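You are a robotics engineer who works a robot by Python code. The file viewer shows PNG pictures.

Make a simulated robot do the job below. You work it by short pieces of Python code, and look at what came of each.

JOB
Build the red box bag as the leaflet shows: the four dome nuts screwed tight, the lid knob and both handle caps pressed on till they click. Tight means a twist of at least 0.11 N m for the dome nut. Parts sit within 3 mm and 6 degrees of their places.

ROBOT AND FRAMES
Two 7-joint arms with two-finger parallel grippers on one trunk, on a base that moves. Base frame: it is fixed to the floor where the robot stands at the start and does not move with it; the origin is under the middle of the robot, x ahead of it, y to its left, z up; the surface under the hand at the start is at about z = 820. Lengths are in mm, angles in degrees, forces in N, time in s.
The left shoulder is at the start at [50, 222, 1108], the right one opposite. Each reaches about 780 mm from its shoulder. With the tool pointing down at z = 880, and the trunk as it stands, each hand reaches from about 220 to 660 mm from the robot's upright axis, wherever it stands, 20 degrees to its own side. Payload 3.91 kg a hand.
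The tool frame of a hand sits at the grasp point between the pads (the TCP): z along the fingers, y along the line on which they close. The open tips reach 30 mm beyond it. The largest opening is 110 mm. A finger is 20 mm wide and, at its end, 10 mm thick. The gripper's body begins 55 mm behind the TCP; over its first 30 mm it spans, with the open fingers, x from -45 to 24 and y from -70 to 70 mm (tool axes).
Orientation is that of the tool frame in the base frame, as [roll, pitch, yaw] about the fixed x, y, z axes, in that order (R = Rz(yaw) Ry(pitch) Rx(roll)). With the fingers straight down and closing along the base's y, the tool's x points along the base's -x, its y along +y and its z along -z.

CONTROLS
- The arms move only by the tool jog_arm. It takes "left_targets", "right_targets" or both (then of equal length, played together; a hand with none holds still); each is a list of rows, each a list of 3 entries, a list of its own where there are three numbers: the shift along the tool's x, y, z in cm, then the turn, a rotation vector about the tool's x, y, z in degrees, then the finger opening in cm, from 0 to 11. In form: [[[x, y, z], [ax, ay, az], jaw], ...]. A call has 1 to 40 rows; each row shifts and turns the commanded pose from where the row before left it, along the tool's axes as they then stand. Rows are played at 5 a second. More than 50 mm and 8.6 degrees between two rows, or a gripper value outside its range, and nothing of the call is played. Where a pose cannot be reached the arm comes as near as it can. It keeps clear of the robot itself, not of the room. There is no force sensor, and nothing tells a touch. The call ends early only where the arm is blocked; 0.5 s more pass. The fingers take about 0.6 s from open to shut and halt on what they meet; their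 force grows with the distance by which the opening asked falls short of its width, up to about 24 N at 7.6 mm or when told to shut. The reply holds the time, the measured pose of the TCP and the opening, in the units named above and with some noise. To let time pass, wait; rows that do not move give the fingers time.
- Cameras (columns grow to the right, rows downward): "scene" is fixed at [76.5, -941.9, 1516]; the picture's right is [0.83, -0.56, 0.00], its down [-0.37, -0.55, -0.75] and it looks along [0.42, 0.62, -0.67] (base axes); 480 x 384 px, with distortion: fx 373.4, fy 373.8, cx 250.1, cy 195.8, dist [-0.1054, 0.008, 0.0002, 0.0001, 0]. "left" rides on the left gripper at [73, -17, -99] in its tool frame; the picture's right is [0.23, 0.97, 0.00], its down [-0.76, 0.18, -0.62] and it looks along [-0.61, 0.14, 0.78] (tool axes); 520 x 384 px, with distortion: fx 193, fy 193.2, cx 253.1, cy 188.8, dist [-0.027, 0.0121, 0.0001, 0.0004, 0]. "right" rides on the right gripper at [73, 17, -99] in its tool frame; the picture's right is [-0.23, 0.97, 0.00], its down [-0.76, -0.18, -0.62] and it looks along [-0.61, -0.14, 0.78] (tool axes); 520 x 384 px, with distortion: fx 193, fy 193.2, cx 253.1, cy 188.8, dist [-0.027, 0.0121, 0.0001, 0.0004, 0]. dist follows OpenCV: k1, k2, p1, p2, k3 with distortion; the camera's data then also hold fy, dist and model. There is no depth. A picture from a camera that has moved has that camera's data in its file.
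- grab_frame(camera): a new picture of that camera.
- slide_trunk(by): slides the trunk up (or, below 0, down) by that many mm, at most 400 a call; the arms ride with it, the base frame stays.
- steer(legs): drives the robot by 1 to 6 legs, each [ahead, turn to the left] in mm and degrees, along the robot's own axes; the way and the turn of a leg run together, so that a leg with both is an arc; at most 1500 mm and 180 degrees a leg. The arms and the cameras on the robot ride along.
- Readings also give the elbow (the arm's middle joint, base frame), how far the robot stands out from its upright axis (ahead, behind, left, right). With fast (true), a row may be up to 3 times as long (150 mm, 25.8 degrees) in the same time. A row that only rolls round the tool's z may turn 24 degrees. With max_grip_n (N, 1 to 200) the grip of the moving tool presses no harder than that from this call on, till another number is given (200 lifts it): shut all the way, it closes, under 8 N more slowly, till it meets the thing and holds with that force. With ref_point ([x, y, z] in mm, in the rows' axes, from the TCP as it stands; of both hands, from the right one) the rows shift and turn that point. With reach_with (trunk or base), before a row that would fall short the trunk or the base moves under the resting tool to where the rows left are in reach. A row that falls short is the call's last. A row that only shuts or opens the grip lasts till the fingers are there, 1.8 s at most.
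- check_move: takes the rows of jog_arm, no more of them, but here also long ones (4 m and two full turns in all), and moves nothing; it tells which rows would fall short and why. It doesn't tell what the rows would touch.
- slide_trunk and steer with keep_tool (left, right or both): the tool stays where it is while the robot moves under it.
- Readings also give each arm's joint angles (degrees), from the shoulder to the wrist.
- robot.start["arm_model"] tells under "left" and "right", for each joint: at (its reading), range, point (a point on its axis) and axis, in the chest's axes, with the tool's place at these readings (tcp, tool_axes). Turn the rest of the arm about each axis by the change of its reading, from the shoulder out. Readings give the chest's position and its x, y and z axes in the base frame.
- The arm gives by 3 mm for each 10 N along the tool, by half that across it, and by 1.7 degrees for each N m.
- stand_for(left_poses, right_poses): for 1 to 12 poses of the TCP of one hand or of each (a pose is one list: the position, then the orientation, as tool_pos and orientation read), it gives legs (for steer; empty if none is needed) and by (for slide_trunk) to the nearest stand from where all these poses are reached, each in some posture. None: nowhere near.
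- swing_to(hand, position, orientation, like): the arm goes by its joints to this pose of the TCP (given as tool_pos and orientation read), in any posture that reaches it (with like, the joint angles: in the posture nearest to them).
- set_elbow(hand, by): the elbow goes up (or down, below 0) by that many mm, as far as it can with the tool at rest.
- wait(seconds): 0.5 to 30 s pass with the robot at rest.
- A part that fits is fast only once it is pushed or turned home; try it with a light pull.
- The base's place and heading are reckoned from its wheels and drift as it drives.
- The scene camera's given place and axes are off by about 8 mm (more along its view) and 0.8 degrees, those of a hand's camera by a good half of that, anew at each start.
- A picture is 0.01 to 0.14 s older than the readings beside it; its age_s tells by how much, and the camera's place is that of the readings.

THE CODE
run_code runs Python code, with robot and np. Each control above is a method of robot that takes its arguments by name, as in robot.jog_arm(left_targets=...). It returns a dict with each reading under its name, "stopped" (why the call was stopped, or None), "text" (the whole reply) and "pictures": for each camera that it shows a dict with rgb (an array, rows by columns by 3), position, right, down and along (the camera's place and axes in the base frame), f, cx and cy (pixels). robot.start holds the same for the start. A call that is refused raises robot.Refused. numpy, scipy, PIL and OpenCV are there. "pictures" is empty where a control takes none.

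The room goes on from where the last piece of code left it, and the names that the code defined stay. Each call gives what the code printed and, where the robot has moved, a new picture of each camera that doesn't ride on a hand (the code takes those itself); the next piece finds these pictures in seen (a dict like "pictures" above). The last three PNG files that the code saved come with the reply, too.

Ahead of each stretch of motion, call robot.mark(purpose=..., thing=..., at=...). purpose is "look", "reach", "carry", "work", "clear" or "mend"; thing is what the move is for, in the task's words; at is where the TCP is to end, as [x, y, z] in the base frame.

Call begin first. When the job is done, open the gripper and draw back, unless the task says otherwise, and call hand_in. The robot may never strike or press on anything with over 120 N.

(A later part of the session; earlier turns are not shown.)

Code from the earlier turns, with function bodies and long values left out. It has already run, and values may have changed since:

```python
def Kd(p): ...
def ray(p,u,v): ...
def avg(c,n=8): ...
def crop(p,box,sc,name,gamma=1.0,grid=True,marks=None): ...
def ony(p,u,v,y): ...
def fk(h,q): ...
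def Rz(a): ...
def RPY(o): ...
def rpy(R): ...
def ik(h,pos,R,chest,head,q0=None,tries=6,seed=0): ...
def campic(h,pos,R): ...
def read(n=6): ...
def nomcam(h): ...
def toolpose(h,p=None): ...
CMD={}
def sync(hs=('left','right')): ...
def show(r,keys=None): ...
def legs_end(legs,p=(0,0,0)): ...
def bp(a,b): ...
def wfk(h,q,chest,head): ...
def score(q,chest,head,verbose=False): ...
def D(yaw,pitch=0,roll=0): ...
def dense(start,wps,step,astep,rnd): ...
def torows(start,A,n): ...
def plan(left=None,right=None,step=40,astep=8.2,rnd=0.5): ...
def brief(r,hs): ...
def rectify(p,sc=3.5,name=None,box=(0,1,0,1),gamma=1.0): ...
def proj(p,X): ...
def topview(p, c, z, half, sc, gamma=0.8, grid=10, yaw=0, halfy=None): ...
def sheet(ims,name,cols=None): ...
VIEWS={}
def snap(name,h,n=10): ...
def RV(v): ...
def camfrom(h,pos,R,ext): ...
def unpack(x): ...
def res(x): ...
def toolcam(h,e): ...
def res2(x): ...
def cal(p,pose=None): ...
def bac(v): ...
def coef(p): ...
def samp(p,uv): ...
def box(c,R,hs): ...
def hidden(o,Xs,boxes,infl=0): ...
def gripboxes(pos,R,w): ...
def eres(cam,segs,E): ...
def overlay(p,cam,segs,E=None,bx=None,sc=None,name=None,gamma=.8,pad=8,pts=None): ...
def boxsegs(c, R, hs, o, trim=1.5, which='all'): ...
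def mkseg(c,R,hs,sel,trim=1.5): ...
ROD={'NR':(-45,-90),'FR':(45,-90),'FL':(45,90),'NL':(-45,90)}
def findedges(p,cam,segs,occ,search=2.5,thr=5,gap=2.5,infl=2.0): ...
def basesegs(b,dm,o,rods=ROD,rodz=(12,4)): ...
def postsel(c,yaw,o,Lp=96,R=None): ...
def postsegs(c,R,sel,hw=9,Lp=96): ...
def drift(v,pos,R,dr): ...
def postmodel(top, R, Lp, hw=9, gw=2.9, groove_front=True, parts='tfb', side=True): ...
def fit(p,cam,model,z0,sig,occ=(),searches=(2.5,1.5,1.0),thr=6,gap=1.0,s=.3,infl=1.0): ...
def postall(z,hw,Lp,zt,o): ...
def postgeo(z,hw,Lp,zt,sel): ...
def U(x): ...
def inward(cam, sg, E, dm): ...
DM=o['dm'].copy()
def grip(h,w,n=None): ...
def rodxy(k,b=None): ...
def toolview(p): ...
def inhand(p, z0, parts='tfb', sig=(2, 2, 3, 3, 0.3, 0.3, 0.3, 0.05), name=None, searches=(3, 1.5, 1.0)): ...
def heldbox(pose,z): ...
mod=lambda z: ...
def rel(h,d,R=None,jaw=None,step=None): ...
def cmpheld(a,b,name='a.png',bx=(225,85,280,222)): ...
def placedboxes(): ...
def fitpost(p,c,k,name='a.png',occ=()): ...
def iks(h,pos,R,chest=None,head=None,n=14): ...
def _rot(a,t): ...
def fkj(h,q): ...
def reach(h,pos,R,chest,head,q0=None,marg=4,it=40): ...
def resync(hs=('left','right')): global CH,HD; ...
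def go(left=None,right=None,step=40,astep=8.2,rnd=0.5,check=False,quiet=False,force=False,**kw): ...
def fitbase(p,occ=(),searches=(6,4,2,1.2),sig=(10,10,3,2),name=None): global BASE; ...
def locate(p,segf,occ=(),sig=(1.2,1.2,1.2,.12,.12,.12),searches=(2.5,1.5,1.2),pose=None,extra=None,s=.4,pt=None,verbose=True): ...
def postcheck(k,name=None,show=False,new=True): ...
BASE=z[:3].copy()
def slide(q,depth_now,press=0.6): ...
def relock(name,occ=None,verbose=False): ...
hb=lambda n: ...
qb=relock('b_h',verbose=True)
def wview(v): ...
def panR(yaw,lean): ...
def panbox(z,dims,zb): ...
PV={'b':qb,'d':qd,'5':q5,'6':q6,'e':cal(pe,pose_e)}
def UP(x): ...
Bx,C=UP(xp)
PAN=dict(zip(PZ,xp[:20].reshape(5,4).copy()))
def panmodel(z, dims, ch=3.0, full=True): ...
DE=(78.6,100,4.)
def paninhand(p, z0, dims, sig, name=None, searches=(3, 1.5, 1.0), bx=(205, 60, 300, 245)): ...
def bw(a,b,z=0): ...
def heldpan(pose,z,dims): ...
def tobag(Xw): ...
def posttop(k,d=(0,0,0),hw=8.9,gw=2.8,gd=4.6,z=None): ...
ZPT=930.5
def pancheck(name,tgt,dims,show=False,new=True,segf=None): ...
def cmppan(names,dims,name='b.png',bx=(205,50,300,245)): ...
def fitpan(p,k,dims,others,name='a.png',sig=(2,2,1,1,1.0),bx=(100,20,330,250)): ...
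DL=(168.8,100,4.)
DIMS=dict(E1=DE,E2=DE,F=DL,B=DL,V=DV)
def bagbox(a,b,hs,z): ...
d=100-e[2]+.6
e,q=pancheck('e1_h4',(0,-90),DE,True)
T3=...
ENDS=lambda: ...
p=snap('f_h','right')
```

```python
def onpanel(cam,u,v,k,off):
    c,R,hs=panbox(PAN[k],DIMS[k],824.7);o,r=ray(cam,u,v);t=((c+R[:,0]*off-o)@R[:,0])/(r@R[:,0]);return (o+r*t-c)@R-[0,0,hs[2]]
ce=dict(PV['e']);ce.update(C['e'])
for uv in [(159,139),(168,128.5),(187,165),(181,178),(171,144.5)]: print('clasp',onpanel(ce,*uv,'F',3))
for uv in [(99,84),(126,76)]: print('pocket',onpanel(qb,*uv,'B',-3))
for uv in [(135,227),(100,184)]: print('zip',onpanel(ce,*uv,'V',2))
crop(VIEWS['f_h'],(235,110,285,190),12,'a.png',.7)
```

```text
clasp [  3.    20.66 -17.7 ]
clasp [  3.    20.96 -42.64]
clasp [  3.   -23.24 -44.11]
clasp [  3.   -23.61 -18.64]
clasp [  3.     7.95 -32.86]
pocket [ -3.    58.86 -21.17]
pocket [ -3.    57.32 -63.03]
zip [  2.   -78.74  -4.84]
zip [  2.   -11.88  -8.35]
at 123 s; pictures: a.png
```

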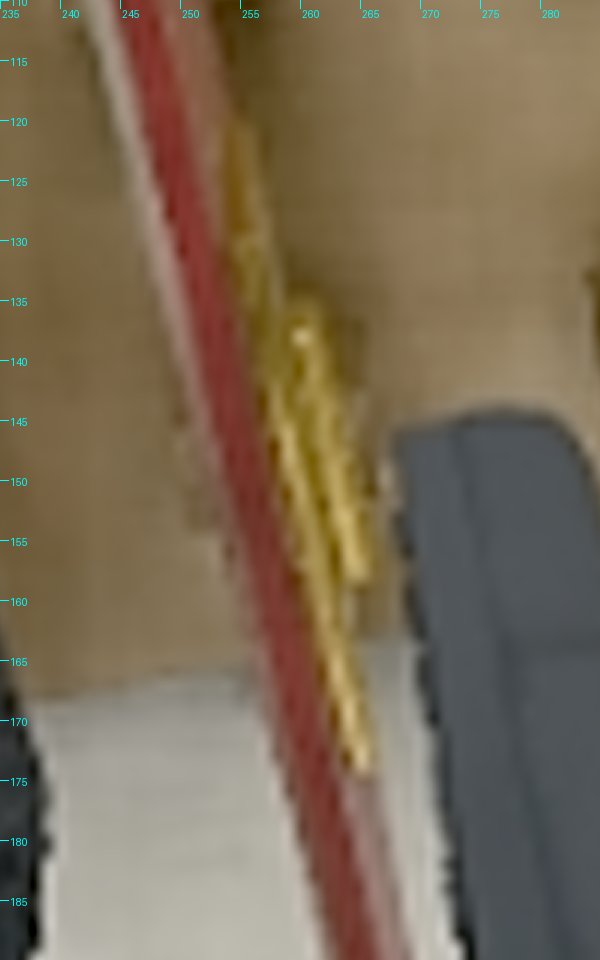

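```python
robot.mark(purpose='reach',thing='front panel',at=[514,-365,915])
go(right=[([514.2,-370,958],D(84.8),None,15),([513.8,-365.3,940],D(84.8),None,15),([513.8,-365.3,915],D(84.8),None,15)])
snap('f_open','right')
grip('right',0,22)
p=snap('f_shut','right')
def panmodel(z,dims,ch=3.0):
    Wp,Hp,tp=dims;R=RV(z[3:6]);W_=lambda *v:z[:3]+R@np.array(v,float);h=Wp/2;t=tp/2;S_=[]
    S_+=[(W_(h-ch-1,-t,0),W_(12-round(z0x[0]),-t,0),'e'),(W_(h-ch-1,t,0),W_(12-round(z0x[0]),t,0),'e')]
    S_+=[(W_(h,-t,ch+1),W_(h,-t,Hp-ch-1),'e'),(W_(h,t,ch+1),W_(h,t,Hp-ch-1),'e'),(W_(h,-t+.7,Hp-ch),W_(h,t-.7,Hp-ch),'e'),(W_(h-ch,-t+.7,0),W_(h-ch,t-.7,0),'e')]
    S_+=[(W_(h-ch-1,t,Hp),W_(-h+ch+1,t,Hp),'e')]
    return S_
z0x=[-36]
zt=(p['cmd'][0][2]+p['meas'][0][2]+p['read'][0][2])/3-924.6
zb,cs,I2=paninhand(p,[-35.8,2,zt,0,0,0,3.6,3.05],DL,(2,.2,.7,.5,.25,.5,.1,.1),name='a.png',bx=(205,45,300,230))
```

```text
right at [ 514.97 -364.83  915.73] rpy [-179.96   -0.07   84.77] err [1.17 0.47 0.73] aerr [0.07, 0.03, -0.03] w 24.0 q [94.6, 84.8, -128.1, 137.4, -115.7, 67.6, -2.7]
t 124.4 chest [160.4, -193.3, 1230.9] stopped: None
right at [ 514.65 -364.7   915.74] rpy [-179.89   -0.08   84.78] err [0.85 0.6  0.74] aerr [0.08, 0.1, -0.02] w 3.5 q [94.6, 84.8, -128.1, 137.4, -115.7, 67.6, -2.7]
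t 125.0 chest [160.4, -193.2, 1230.9] stopped: None
panel in hand [-35.75   1.25  -9.1    0.71  -0.15   0.49   2.31   3.01] (236, 0.18) bottom corners [[48.4, -0.44, 91.12], [-120.4, -1.87, 90.67]]
at 125 s; pictures: scene, a.png
```

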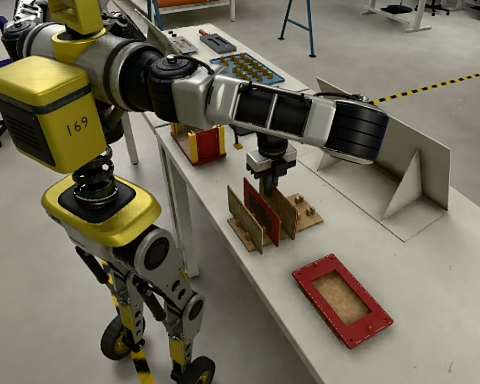

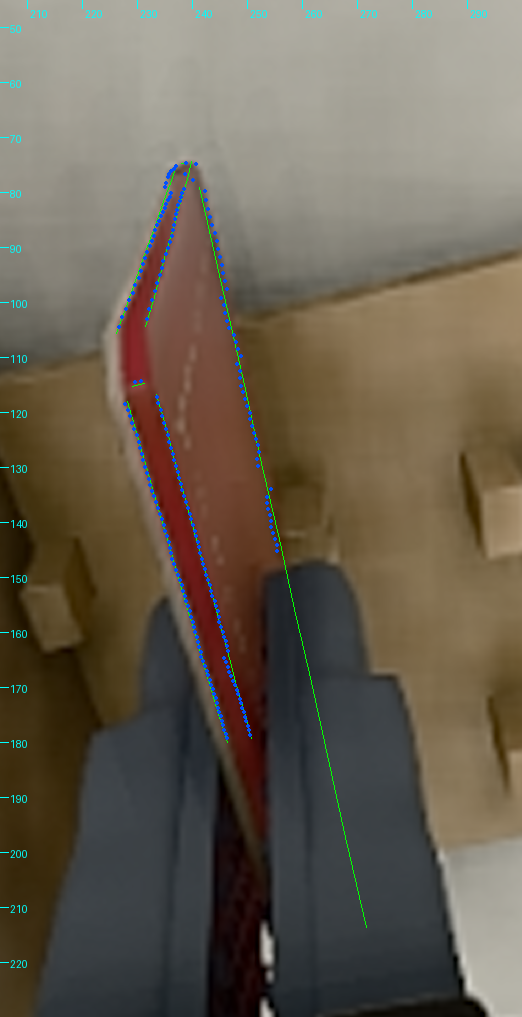

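```python
def paninhand2(p,z0,dims,sig,red=+1,name=None,searches=(2,1.2,1.0),bx=(205,45,300,230)):
    # z: x0, y of the plate's middle, ztop, rx,ry,rz ; lines: both faces and the red/tan seam
    q=toolview(p);Wp,Hp,_=dims;h=Wp/2;ch=3.05;t=1.8;ys=[-t,t]+([red*(t-2.3)] if red else [])
    xe=12-z0[0]
    def m(z):
        R=RV(z[3:6]);W_=lambda *v:z[:3]+R@np.array(v,float);S_=[]
        for y in ys: S_+=[(W_(h-ch-1,y,0),W_(xe,y,0),'e'),(W_(h,y,ch+1),W_(h,y,Hp*.6 if y!=t else Hp-ch-1),'e')]
        S_+=[(W_(h,-t+.7,Hp-ch),W_(h,t-.7,Hp-ch),'e'),(W_(h-ch,-t+.7,0),W_(h-ch,t-.7,0),'e'),(W_(h-ch-1,t,Hp),W_(-h+ch+1,t,Hp),'e')]
        return S_
    z,E,st=fit(p,q,m,z0,sig,gripboxes(np.zeros(3),np.eye(3),p['w']+1),searches=searches,infl=.5,thr=8,s=.8);R=RV(z[3:6])
    cs=np.array([z[:3]+R@[s_*h,0,Hp] for s_ in (1,-1)])
    print('panel in hand',z,st,'bottom corners',cs.round(2).tolist())
    overlay(p,q,m(z),E,bx=bx,name=name,sc=5.5);return np.r_[z[0],z[1]+1.8,z[2:6],3.6,3.05],cs
pc=np.array([-35.9,0,90.9]);OCC=placedboxes()+ENDS()
Rt=D(BASE[2]+90);tg=bw(45,0,ZPT+14)-Rt@pc+[-1.0,-1.0,0]
robot.mark(purpose='carry',thing='front panel',at=[tg[0],tg[1],922])
go(right=[rel('right',[0,0,26],step=13),([518,-320,985],None),([526,-240,1055],None),(tg+[-2,-22,20],Rt),(tg+[0,0,8],Rt,None,15),(tg,Rt,None,10)],step=38)
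p=snap('f_h1','right')
zp,cs=paninhand2(p,[-35.8,0,-9.1,0,-.1,0],DL,(1,.3,.3,.4,.25,.2),name='b.png')
e,q=pancheck('f_h1',(45,0),DL,True,new=False)
```

```text
right at [ 553.29   50.37 1035.08] rpy [179.86  -0.22  84.85] err [ 1.35  1.04 -0.32] aerr [0.2, -0.16, 0.05] w 3.5 q [96.8, 0.9, -100.5, 73.7, -80.5, 81.9, 11.1]
t 129.1 chest [161.2, -193.0, 1229.9] stopped: None
panel in hand [-35.8   -0.07  -9.02   0.3   -0.16   0.06] (321, 0.13) bottom corners [[48.33, -0.51, 91.21], [-120.47, -0.67, 90.75]]
loc right pose-cmd [ 1.46  0.87 -1.4 ] [ 0.19 -0.09  0.14] n 179 med 0.1 bias 0.2 sd [0.24 0.25 0.37]
corners [[44.96, 84.45, 942.95], [45.21, -84.35, 942.83]] to go (bag axes) [ -0.08  -0.05 -12.39] tilt [-0.22  0.04]
at 129 s; pictures: scene, b.png, a.png
```

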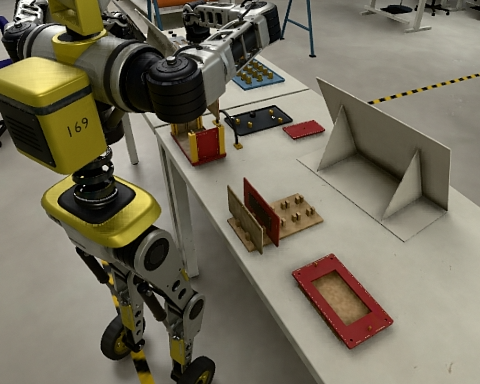

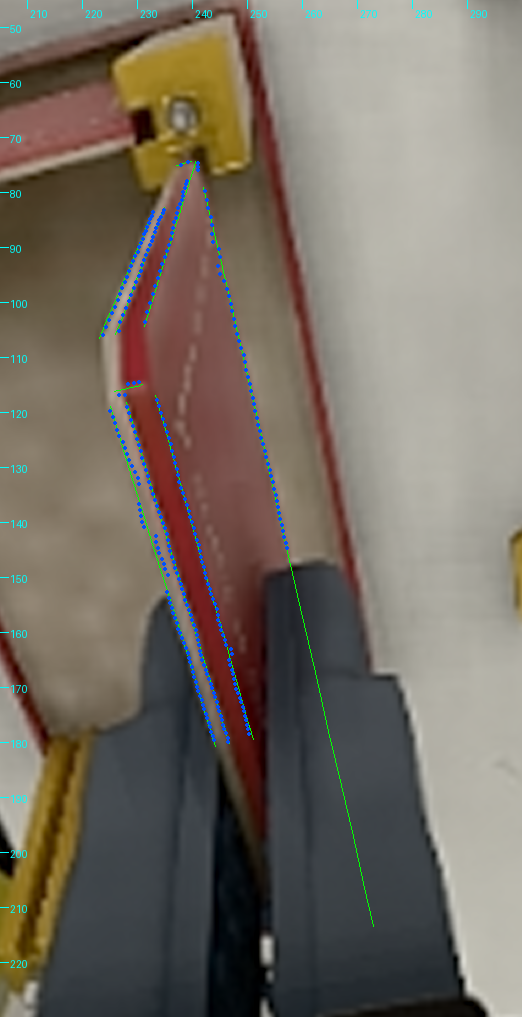

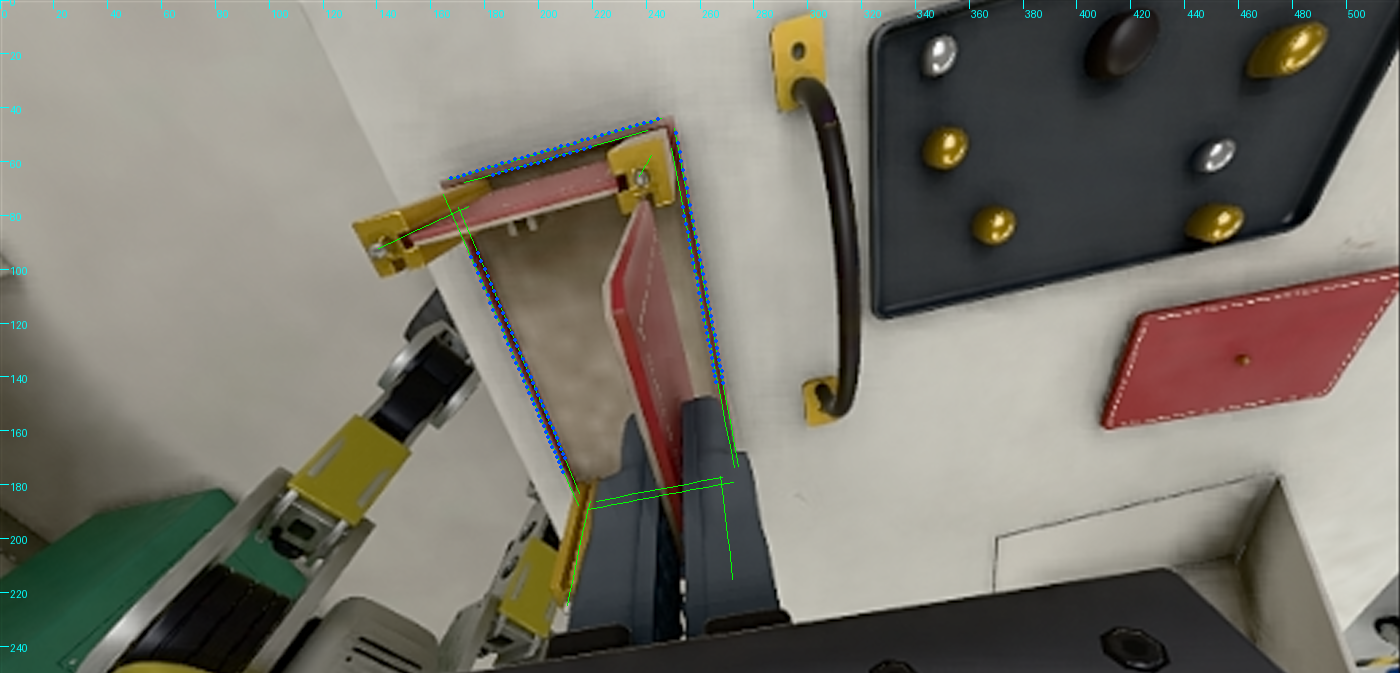

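```python
go(right=[rel('right',[-.1,0,e[2]+2],step=5)],rnd=0)
e,q=pancheck('f_h2',(45,0),DL)
if abs(e[0])<.55 and abs(e[1])<1:
    go(right=[rel('right',[.4*e[0],.4*e[1],e[2]-7],step=2)],rnd=0)
    e,q=pancheck('f_h3',(45,0),DL);cmppan(['f_h2','f_h3'],DL,bx=(205,40,300,230))
```

```text
right at [ 554.1    49.58 1024.22] rpy [179.98  -0.22  84.86] err [ 2.25  0.25 -0.79] aerr [0.21, -0.04, 0.06] w 3.5 q [95.9, 0.8, -101.2, 73.7, -81.2, 80.9, 11.3]
t 130.0 chest [161.2, -193.0, 1229.9] stopped: None
loc right pose-cmd [ 1.44  1.1  -1.07] [ 0.18 -0.03  0.14] n 182 med 0.08 bias 0.18 sd [0.22 0.22 0.35]
corners [[44.73, 84.66, 932.88], [44.97, -84.14, 932.8]] to go (bag axes) [ 0.15 -0.26 -2.34] tilt [-0.28  0.03]
right at [ 553.09   50.12 1015.84] rpy [-179.99   -0.21   84.73] err [1.2  0.9  0.17] aerr [0.21, -0.01, -0.07] w 3.5 q [95.0, 0.7, -101.8, 73.4, -81.8, 80.1, 11.3]
t 131.3 chest [161.2, -193.0, 1229.9] stopped: None
loc right pose-cmd [ 1.36  1.3  -1.15] [ 0.16 -0.02  0.13] n 183 med 0.06 bias 0.15 sd [0.21 0.18 0.35]
corners [[44.68, 84.69, 923.44], [44.89, -84.11, 923.44]] to go (bag axes) [ 0.22 -0.29  7.06] tilt [-0.29 -0.  ]
at 131 s; pictures: scene, b.png
```

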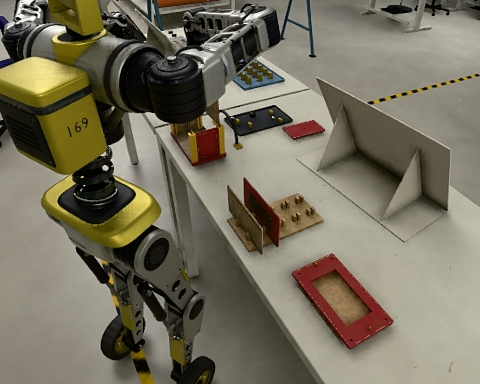

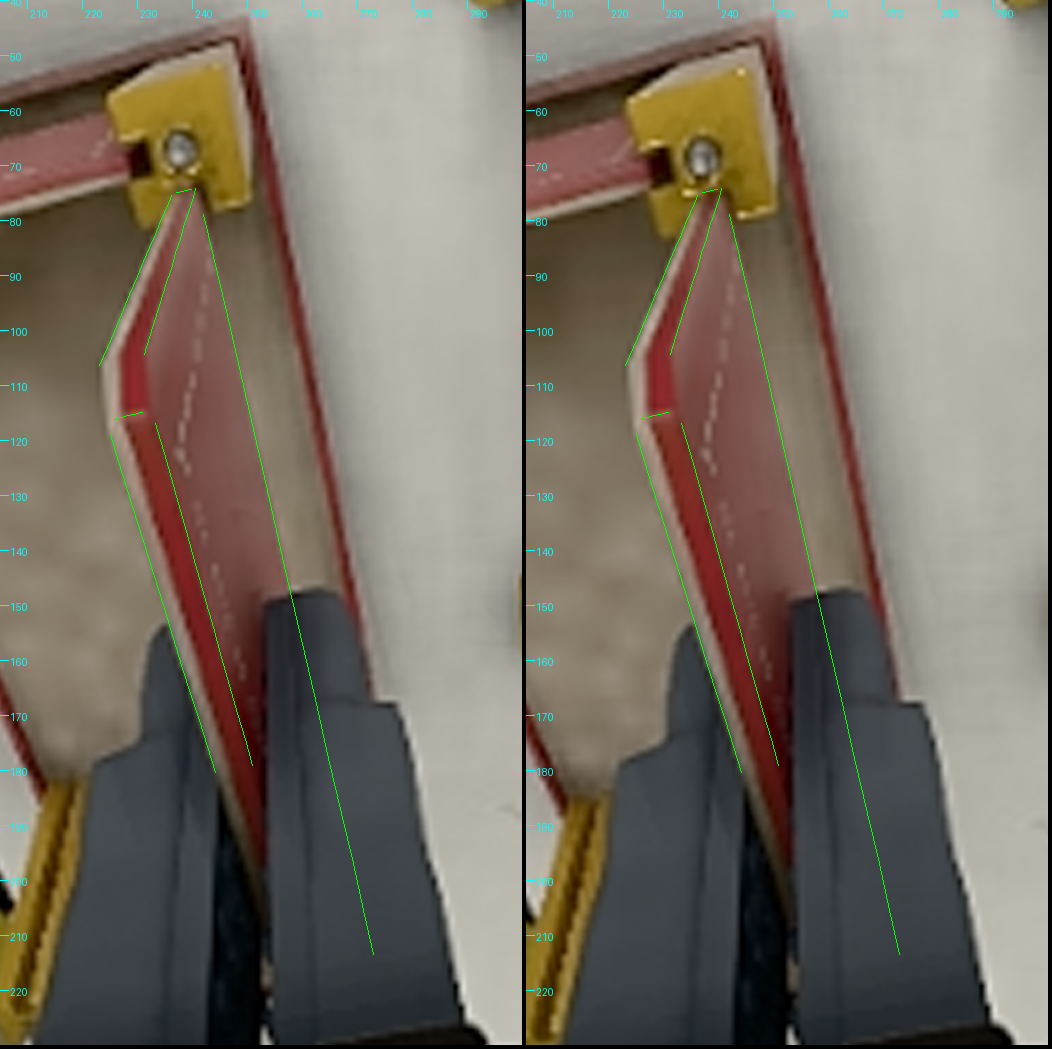

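```python
d=100-e[2]+.5
go(right=[rel('right',[0,-.2,-d+10],step=15),rel('right',[0,-.2,-d],step=5)],rnd=.4)
e,q=pancheck('f_h4',(45,0),DL,True);cmppan(['f_h3','f_h4'],DL,bx=(195,40,300,230))
```

```text
right at [552.42  50.09 923.2 ] rpy [179.95  -0.14  84.76] err [0.53 1.07 0.98] aerr [0.14, -0.07, -0.04] w 3.5 q [85.5, -1.6, -107.4, 68.7, -88.0, 72.1, 10.4]
t 133.5 chest [161.2, -193.0, 1229.9] stopped: None
loc right pose-cmd [ 0.44  1.49 -0.65] [ 0.18 -0.04  0.09] n 195 med 0.21 bias -0.19 sd [0.1  0.06 0.31]
corners [[43.83, 84.65, 830.53], [43.93, -84.15, 830.44]] to go (bag axes) [  1.12  -0.25 100.02] tilt [-0.28  0.03]
at 134 s; pictures: scene, a.png, b.png
```

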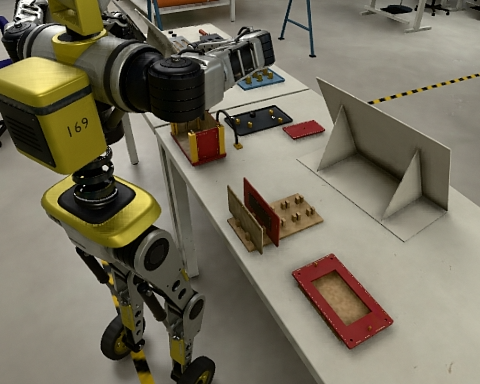

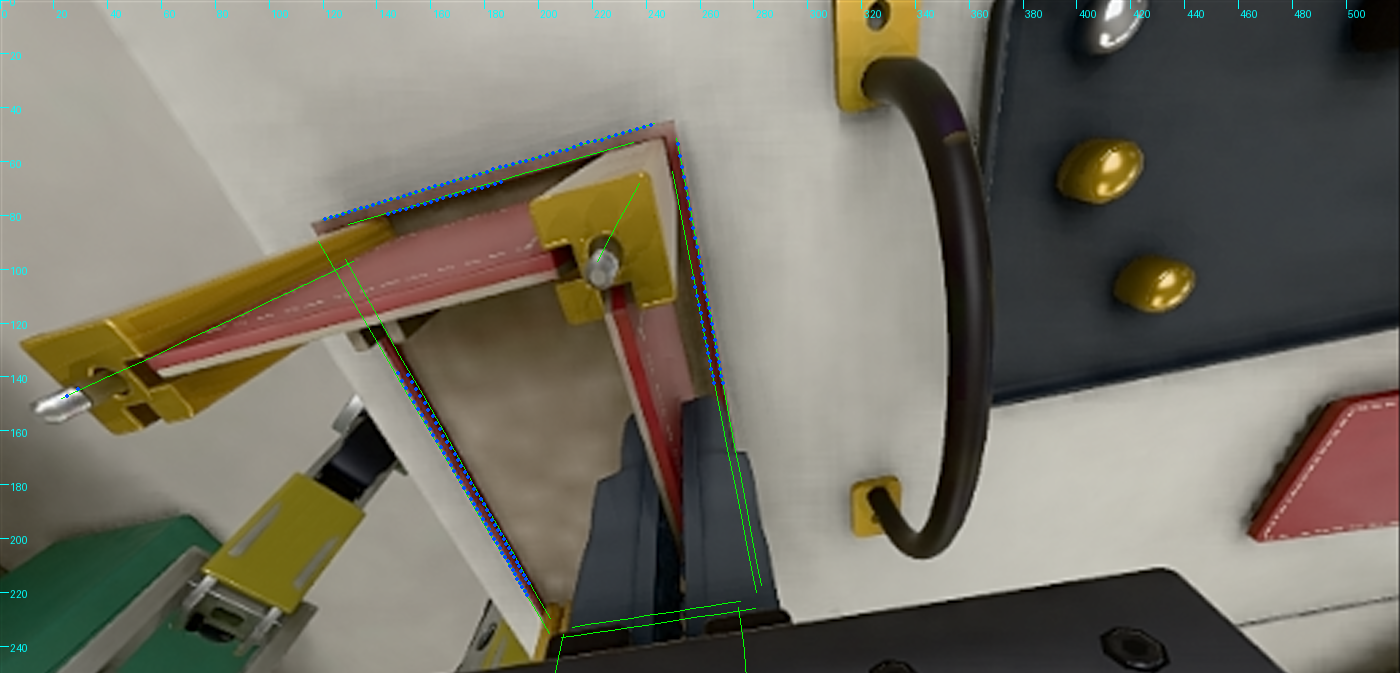

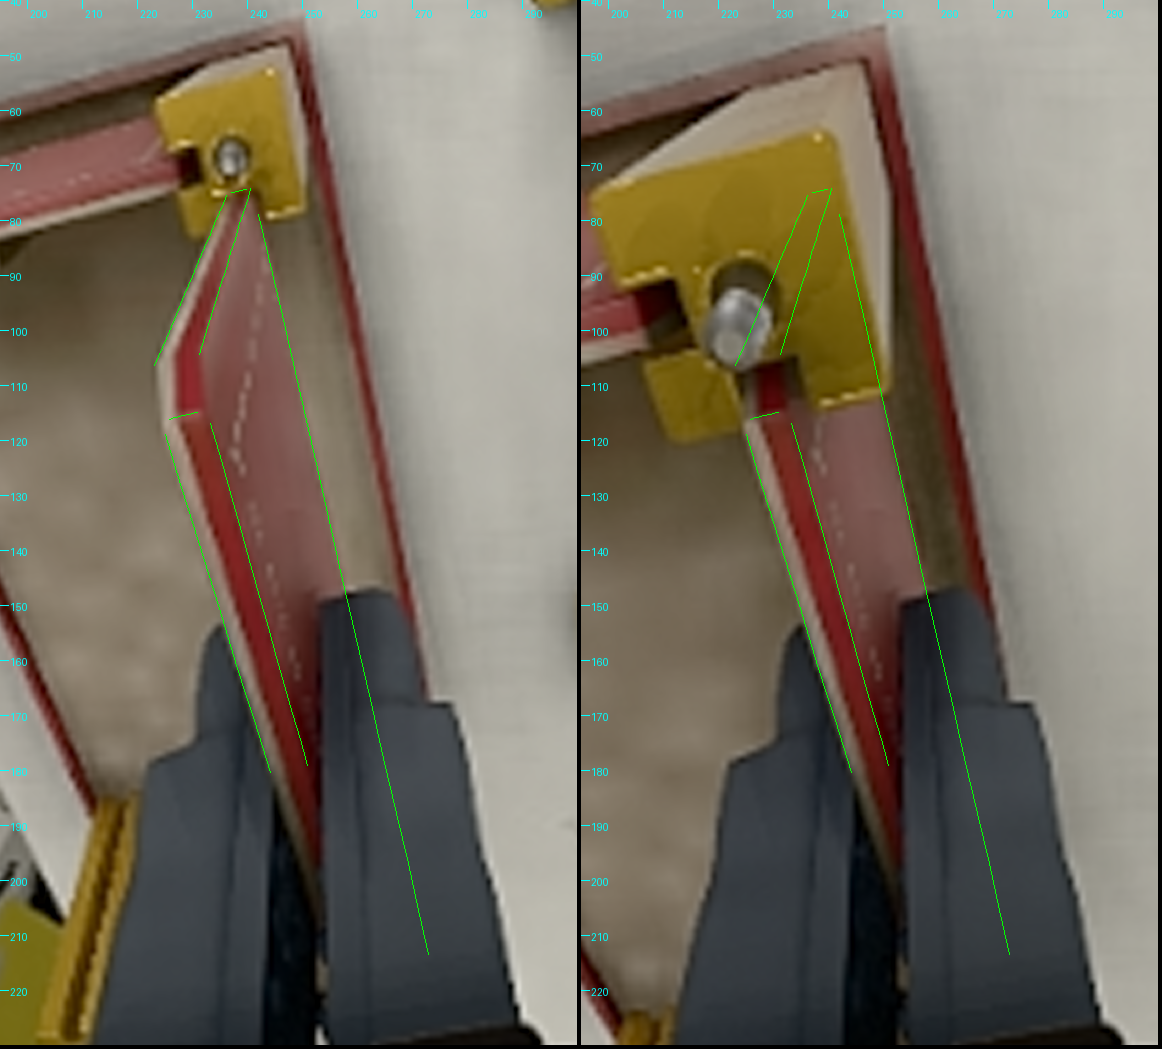

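```python
robot.mark(purpose='clear',thing='front panel',at=[552,49,995])
grip('right',24)
go(right=[rel('right',[0,0,73])],step=30)
robot.mark(purpose='reach',thing='back panel',at=[466,-384,915])
r=robot.steer(legs=[[-68,-9]],keep_tool='left');show(r)
resync()
LONG=lambda s_:[bagbox(45*s_,0,[2.5,85,50],880.5)]
OCC=placedboxes()+ENDS()+LONG(1)
p=snap('bk0','right');z=fitbase(p,OCC,name='a.png')
```

```text
right at [552.51  49.95 923.17] rpy [179.96  -0.17  84.76] err [0.62 0.92 0.94] aerr [0.17, -0.06, -0.04] w 24.3 q [85.5, -1.5, -107.4, 68.8, -88.0, 72.1, 10.4]
t 134.1 chest [161.1, -193.1, 1230.0] stopped: None
right at [551.05  48.82 996.63] rpy [179.97  -0.13  84.89] err [-0.84 -0.21  1.4 ] aerr [0.12, -0.05, 0.09] w 24.3 q [92.8, 0.6, -102.6, 73.5, -83.6, 78.6, 11.6]
t 135.6 chest [161.1, -193.0, 1229.9] stopped: None
clock 138.0
left_tool_pos [448.2, 269.1, 991.7]
left_orientation [180.0, 40.2, 99.9]
left_gripper_width 109.8
left_joint angles [95.4, 61.8, -119.1, 64.8, -35.6, 77.8, 72.3]
right_tool_pos [522.6, -39.7, 995.8]
right_orientation [180.0, -0.2, 75.5]
right_gripper_width 24.3
right_joint angles [92.8, 0.7, -102.6, 73.5, -83.7, 78.7, 11.8]
robot x, y, heading [97.9, -216.0, 15.4]
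chest position [99.6, -216.3, 1228.9]
stands out [540.0, 293.0, 548.0, 293.0]
stopped None
base [504.95  18.73  -5.33   1.31] (246, 0.19) was [504.87  18.66  -5.2 ]
at 138 s; pictures: scene, a.png
```

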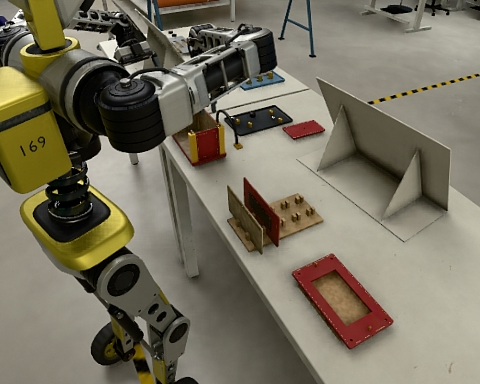

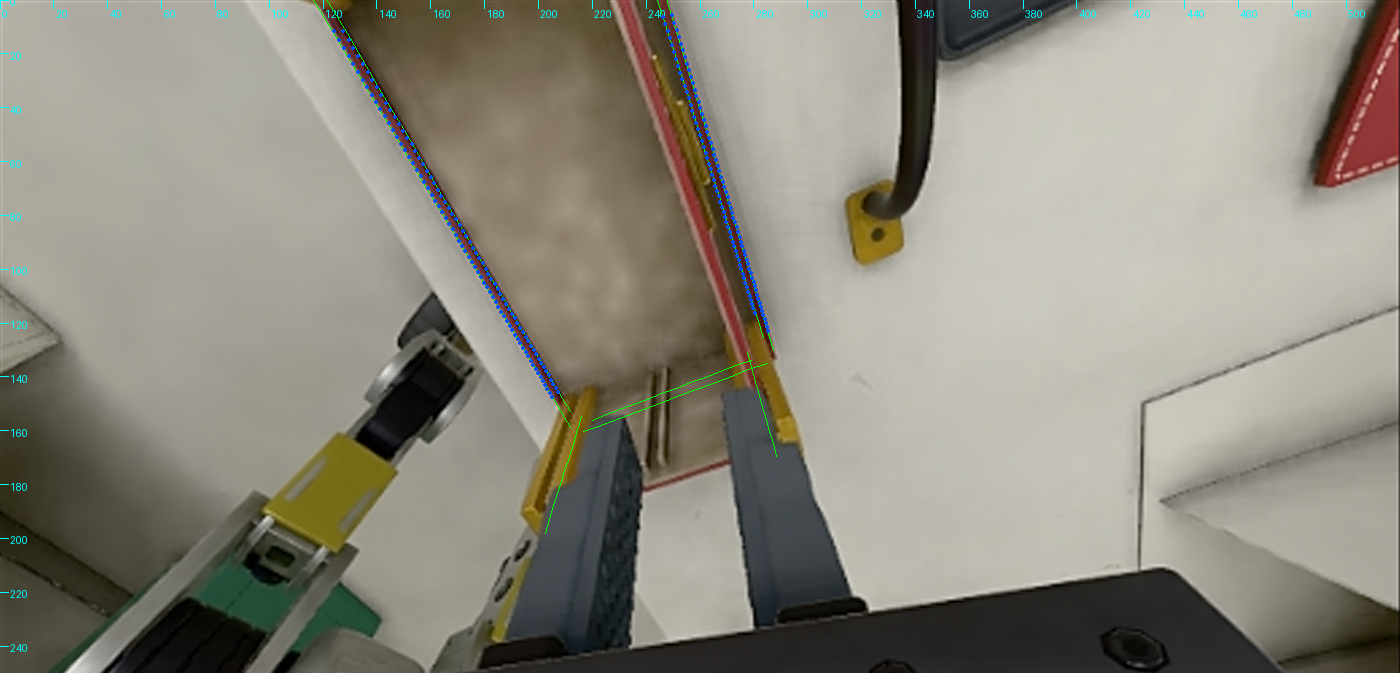

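```python
BASE=np.array([504.9,18.7,-5.3])
go(right=[([495,-220,1000],D(81)),([468,-376,968],D(84.8))])
p=snap('k_h','right')
z=fitpan(p,'B',DL,[],bx=(120,0,350,250))
```

```text
right at [ 469.13 -375.56  967.66] rpy [-179.94   -0.04   84.78] err [ 1.13  0.44 -0.34] aerr [0.05, 0.06, -0.02] w 24.3 q [99.0, 68.9, -116.2, 132.4, -99.7, 74.7, -5.3]
t 140.6 chest [99.6, -214.6, 1227.0] stopped: None
B [ 467.16 -396.64   -5.28   -1.04  824.77] (269, 0.12) was [ 466.12 -396.25   -5.2    -0.3 ] pose used - cmd [ 0.58  0.15 -0.15]
at 141 s; pictures: scene, a.png
```

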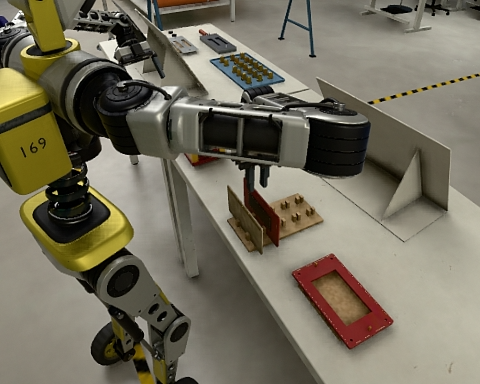

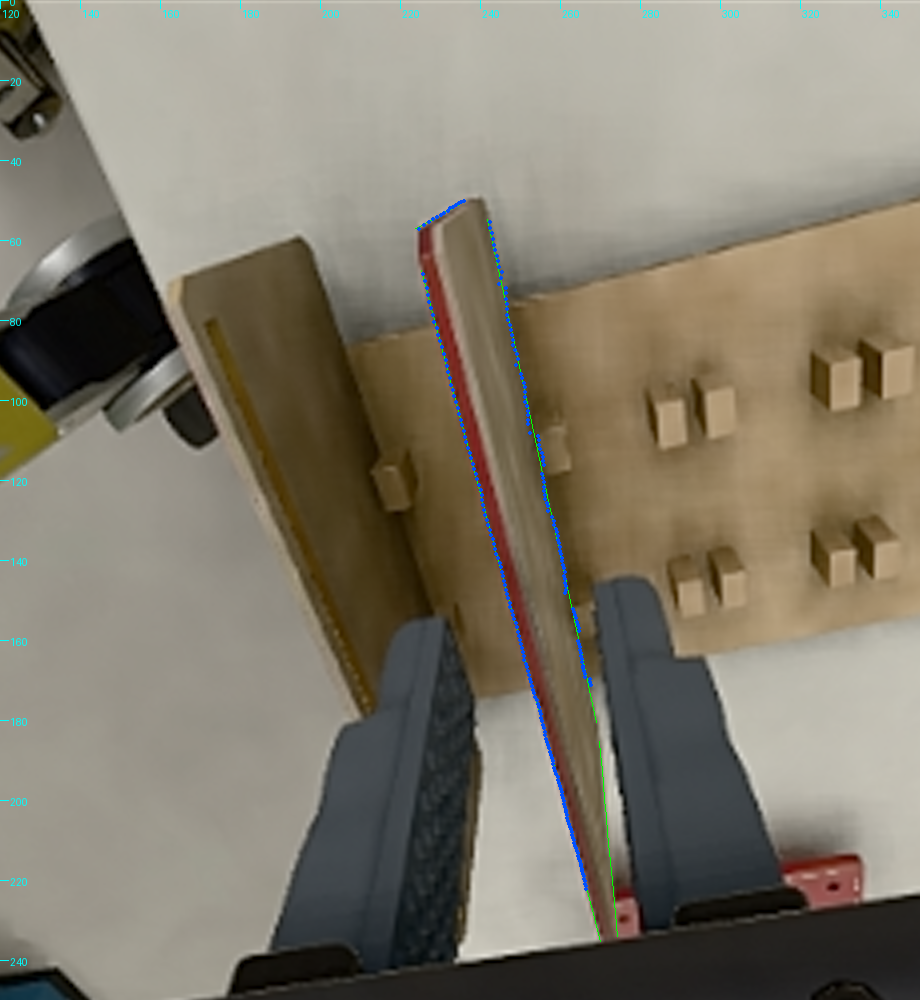

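```python
go(right=[([467.7,-376.3,915],D(84.75),None,18)])
snap('k_open','right')
grip('right',0,22)
p=snap('k_shut','right')
zt=(p['cmd'][0][2]+p['meas'][0][2]+p['read'][0][2])/3-924.6
zb,cs=paninhand2(p,[-20.5,(p['w']-3.5)/2,zt,0,0,0],DL,(1.5,.5,.7,.5,.25,.5),red=-1,name='a.png',bx=(200,25,300,230),searches=(3,1.5,1))
```

```text
right at [ 469.22 -376.01  915.18] rpy [-179.89   -0.12   84.75] err [1.52 0.29 0.18] aerr [0.13, 0.1, -0.0] w 24.3 q [90.8, 65.7, -120.2, 128.0, -108.8, 66.9, -3.2]
t 142.1 chest [99.2, -215.9, 1231.4] stopped: None
right at [ 469.23 -375.81  915.28] rpy [-179.89   -0.12   84.76] err [1.53 0.49 0.28] aerr [0.13, 0.1, 0.01] w 5.0 q [90.8, 65.7, -120.2, 128.0, -108.8, 66.9, -3.2]
t 142.6 chest [99.3, -215.8, 1231.4] stopped: None
panel in hand [-20.07   0.6   -9.88  -0.15   0.08  -0.04] (445, 0.19) bottom corners [[64.46, 0.8, 90.01], [-104.34, 0.92, 90.23]]
at 143 s; pictures: scene, a.png
```

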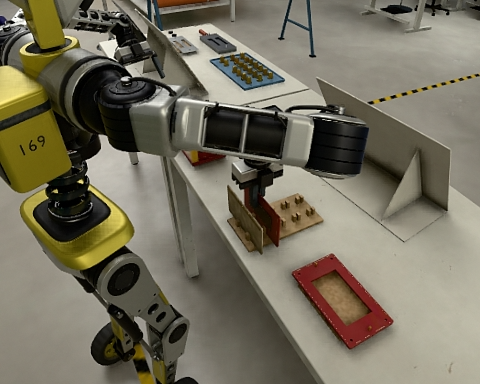

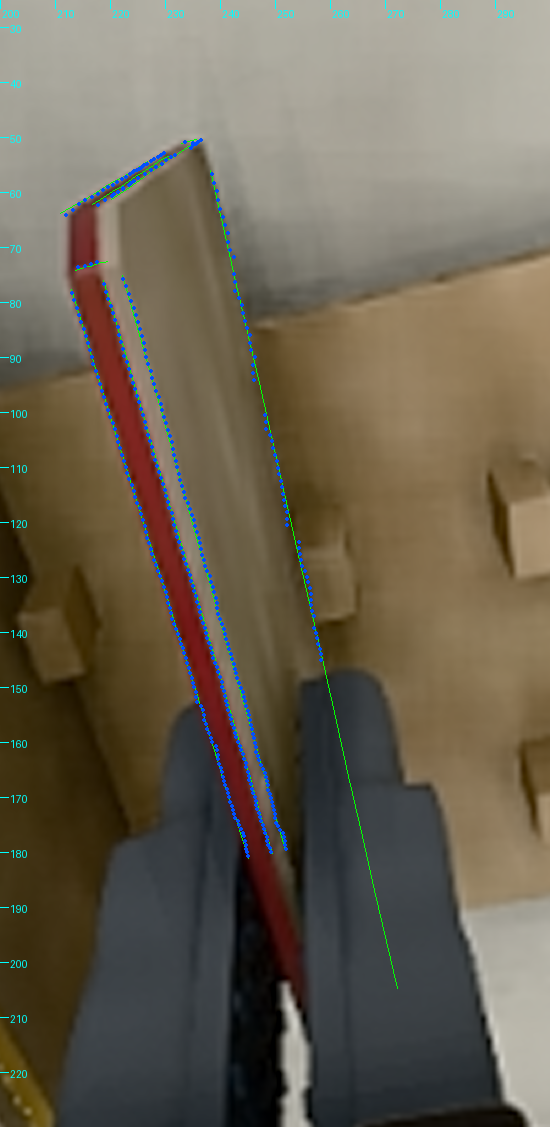

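```python
pc=cs.mean(0)
Rt=D(BASE[2]+90);tg=bw(-45,0,ZPT+14)-Rt@pc+[-.8,-.5,0]
robot.mark(purpose='carry',thing='back panel',at=[tg[0],tg[1],921])
go(right=[rel('right',[0,0,26],step=13),([471,-335,990],None),([470,-255,1055],None),(tg+[-1,-22,20],Rt),(tg+[0,0,8],Rt,None,15),(tg,Rt,None,10)],step=38)
p=snap('k_h1','right')
zp,cs=paninhand2(p,[zb[0],zb[1]-1.8,zb[2],0,zb[4],0],DL,(1,.3,.3,.4,.25,.2),red=-1,name='b.png',bx=(200,25,300,230))
OCC=placedboxes()+ENDS()+LONG(1)
e,q=pancheck('k_h1',(-45,0),DL,True,new=False)
ims=[overlay(q,q,posttop(k),None,sc=14,pad=8,pts=[bw(*ROD[k],DM[6])]) for k in ('NL','FL')];sheet(ims,'c.png')
```

```text
right at [ 460.1    41.43 1033.61] rpy [179.95  -0.14  84.67] err [-0.18 -0.86 -1.01] aerr [0.13, -0.06, -0.03] w 5.0 q [96.7, -15.7, -100.2, 62.2, -78.6, 82.4, 7.3]
t 146.5 chest [100.8, -215.7, 1229.5] stopped: None
panel in hand [-19.97   0.54 -10.09  -0.39  -0.04  -0.04] (453, 0.2) bottom corners [[64.36, 1.16, 89.97], [-104.44, 1.29, 89.84]]
loc right pose-cmd [-0.55 -0.51 -0.39] [ 0.24  0.   -0.  ] n 27 med 0.06 bias 0.03 sd [0.5  0.27 1.21]
corners [[-45.98, 83.53, 944.53], [-45.86, -85.27, 943.96]] to go (bag axes) [  0.92   0.87 -13.75] tilt [0.37 0.19]
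at 146 s; pictures: scene, b.png, a.png, c.png
```

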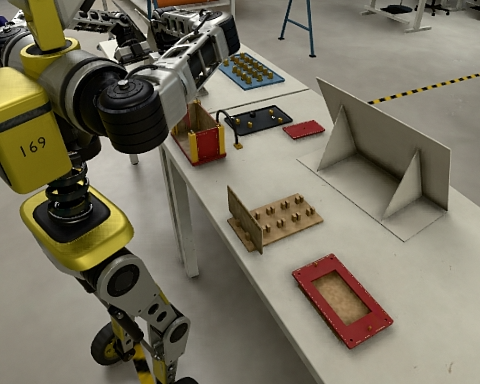

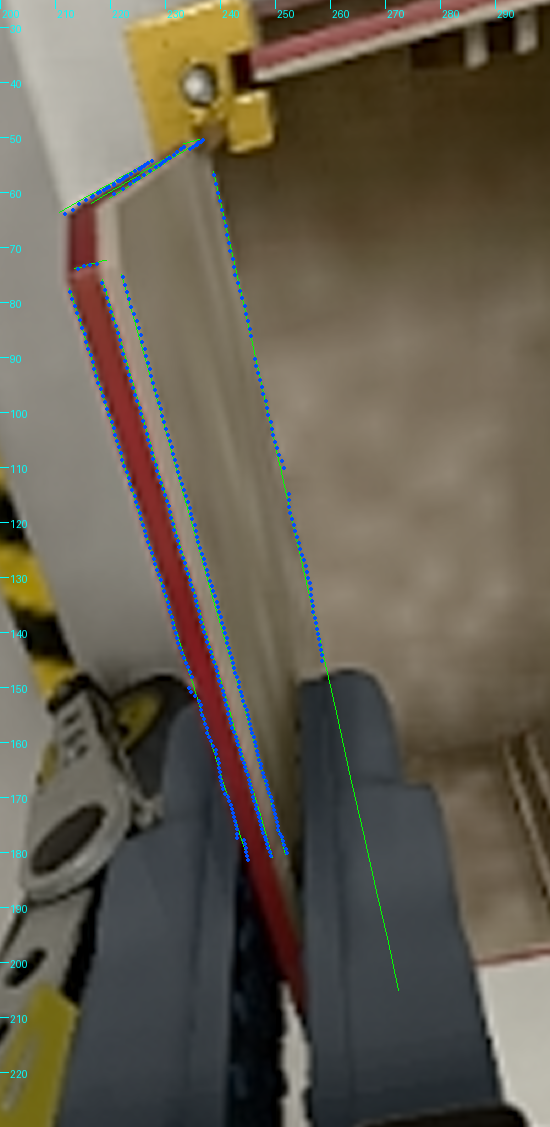

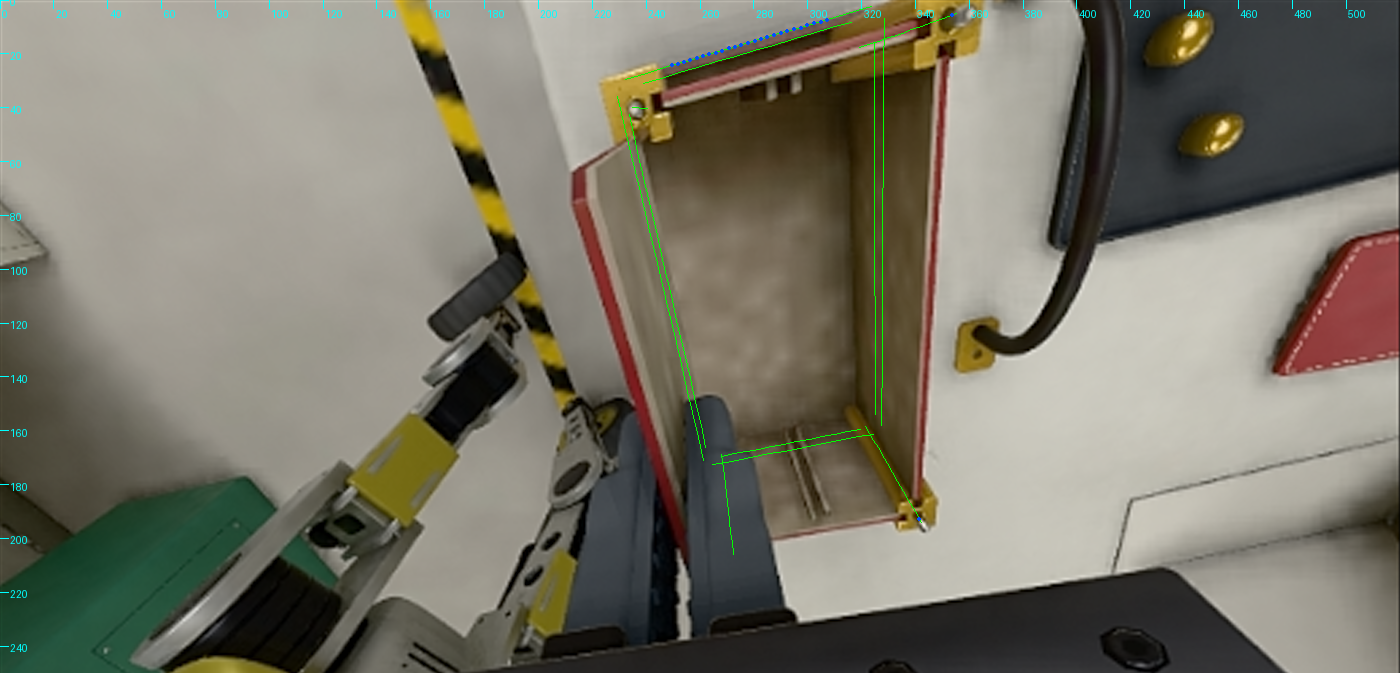

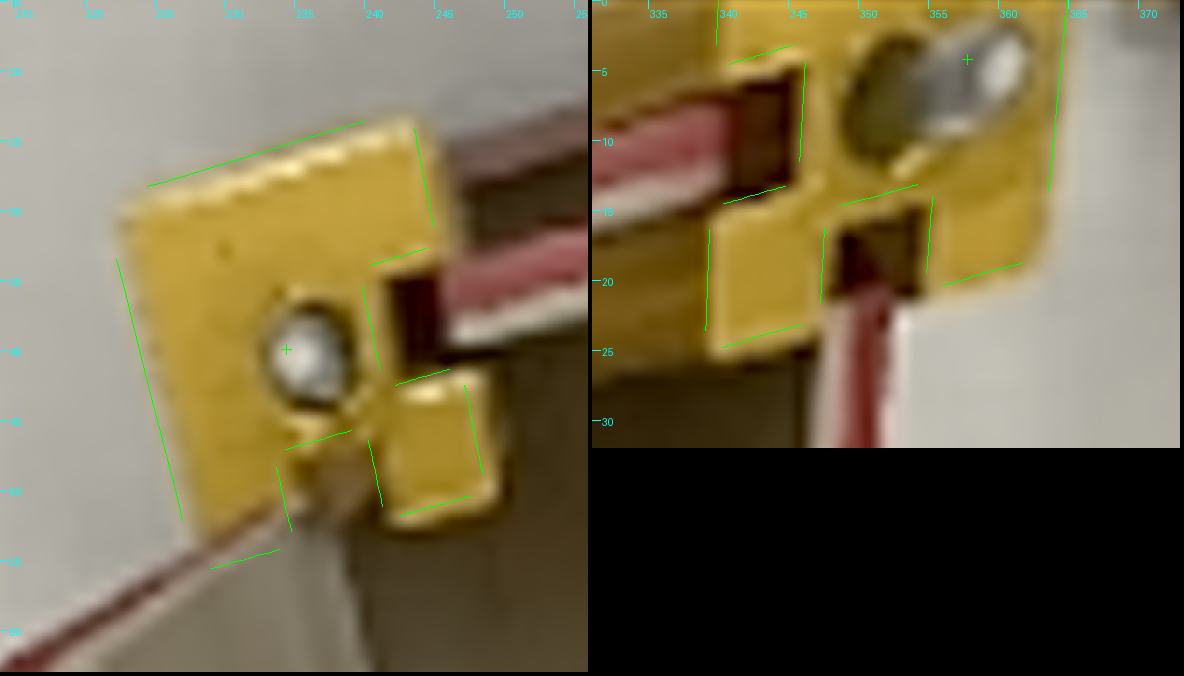

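```python
def lowered(bs): return [(c-[0,0,2.2],R,hs-[0,0,2.2]) for c,R,hs in bs]
def topsegs(o): return basesegs(BASE,DM,o,rods={})+sum([posttop(k) for k in ROD],[])+[(bw(*ROD[k],ZPT+3),bw(*ROD[k],DM[6]),2.0) for k in ROD]
OCC=lowered(placedboxes()+ENDS()+LONG(1))
_fe=findedges
def findedges(p,cam,segs,occ,search=2.5,thr=5,gap=2.5,infl=2.0):
    long=[k for k,s_ in enumerate(segs) if np.linalg.norm(s_[1]-s_[0])>20];short=[k for k in range(len(segs)) if k not in long];out=[]
    for idx,g in ((long,gap),(short,min(gap,1.2))):
        if idx:
            E=_fe(p,cam,[segs[k] for k in idx],occ,search,thr,g,infl)
            if len(E): E[:,0]=np.array(idx)[E[:,0].astype(int)];out.append(E)
    return np.concatenate(out) if out else np.zeros((0,7))
e,q=pancheck('k_h1',(-45,0),DL,False,new=False,segf=topsegs)
ims=[overlay(q,q,posttop(k),q['E'],sc=14,pad=8,pts=[bw(*ROD[k],DM[6])]) for k in ('NL','FL','FR')];sheet(ims,'c.png')
```

```text
loc right pose-cmd [-0.87  0.45  0.58] [-0.04  0.02  0.07] n 178 med 0.13 bias 0.04 sd [0.08 0.07 0.23]
corners [[-46.45, 84.03, 945.18], [-46.12, -84.77, 945.43]] to go (bag axes) [  1.28   0.37 -14.81] tilt [ 0.38 -0.08]
at 146 s; pictures: c.png
```

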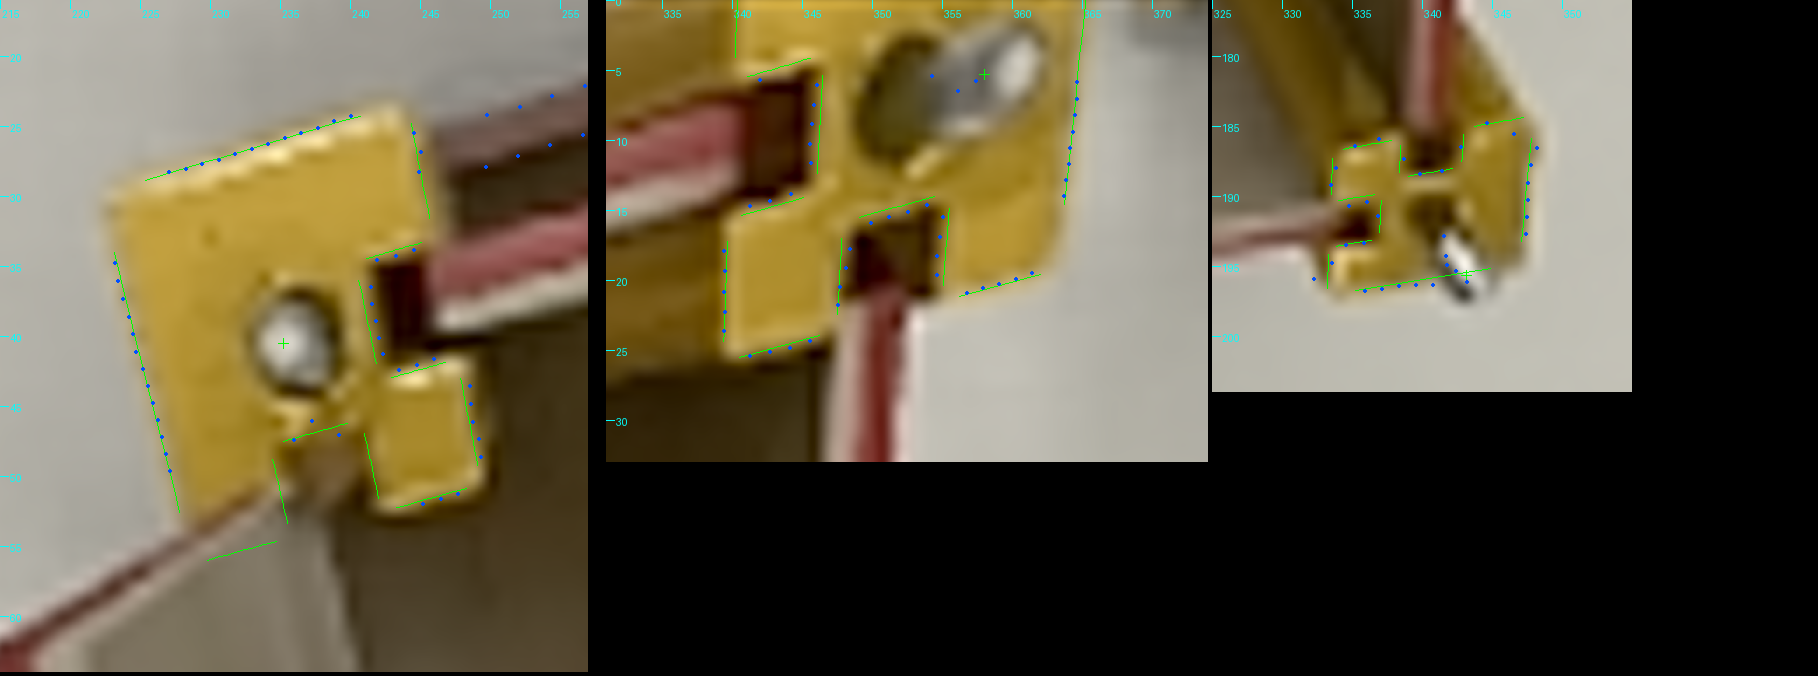

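```python
go(right=[rel('right',[.75*e[0],.7*e[1],e[2]+2],step=5)],rnd=0)
e,q=pancheck('k_h2',(-45,0),DL,segf=topsegs)
if abs(e[0])<.55 and abs(e[1])<1:
    go(right=[rel('right',[.4*e[0],.4*e[1],e[2]-7],step=2)],rnd=0)
    e,q=pancheck('k_h3',(-45,0),DL,segf=topsegs);cmppan(['k_h2','k_h3'],DL,bx=(200,15,295,200))
```

```text
right at [ 461.49   43.8  1021.68] rpy [-179.93   -0.11   84.67] err [ 0.22  1.33 -0.13] aerr [0.12, 0.06, -0.03] w 5.0 q [95.2, -16.1, -101.1, 61.3, -79.4, 81.4, 6.8]
t 147.3 chest [100.8, -215.7, 1229.5] stopped: None
loc right pose-cmd [-0.13  1.25  0.65] [-0.06  0.1   0.06] n 192 med 0.13 bias 0.04 sd [0.07 0.05 0.21]
corners [[-44.94, 85.12, 932.41], [-44.63, -83.68, 932.74]] to go (bag axes) [-0.21 -0.72 -2.08] tilt [ 0.3  -0.11]
right at [ 463.48   42.73 1012.61] rpy [-179.95   -0.08   84.72] err [ 2.33  0.54 -0.13] aerr [0.09, 0.04, 0.02] w 5.0 q [94.4, -16.3, -101.8, 61.0, -79.8, 80.6, 6.7]
t 148.7 chest [100.7, -215.7, 1229.5] stopped: None
loc right pose-cmd [0.39 1.81 1.72] [-0.05  0.05 -0.03] n 174 med 0.1 bias 0.04 sd [0.07 0.05 0.21]
corners [[-44.37, 85.44, 924.42], [-44.34, -83.36, 924.72]] to go (bag axes) [-0.64 -1.04  5.93] tilt [ 0.35 -0.1 ]
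at 149 s; pictures: scene, b.png
```

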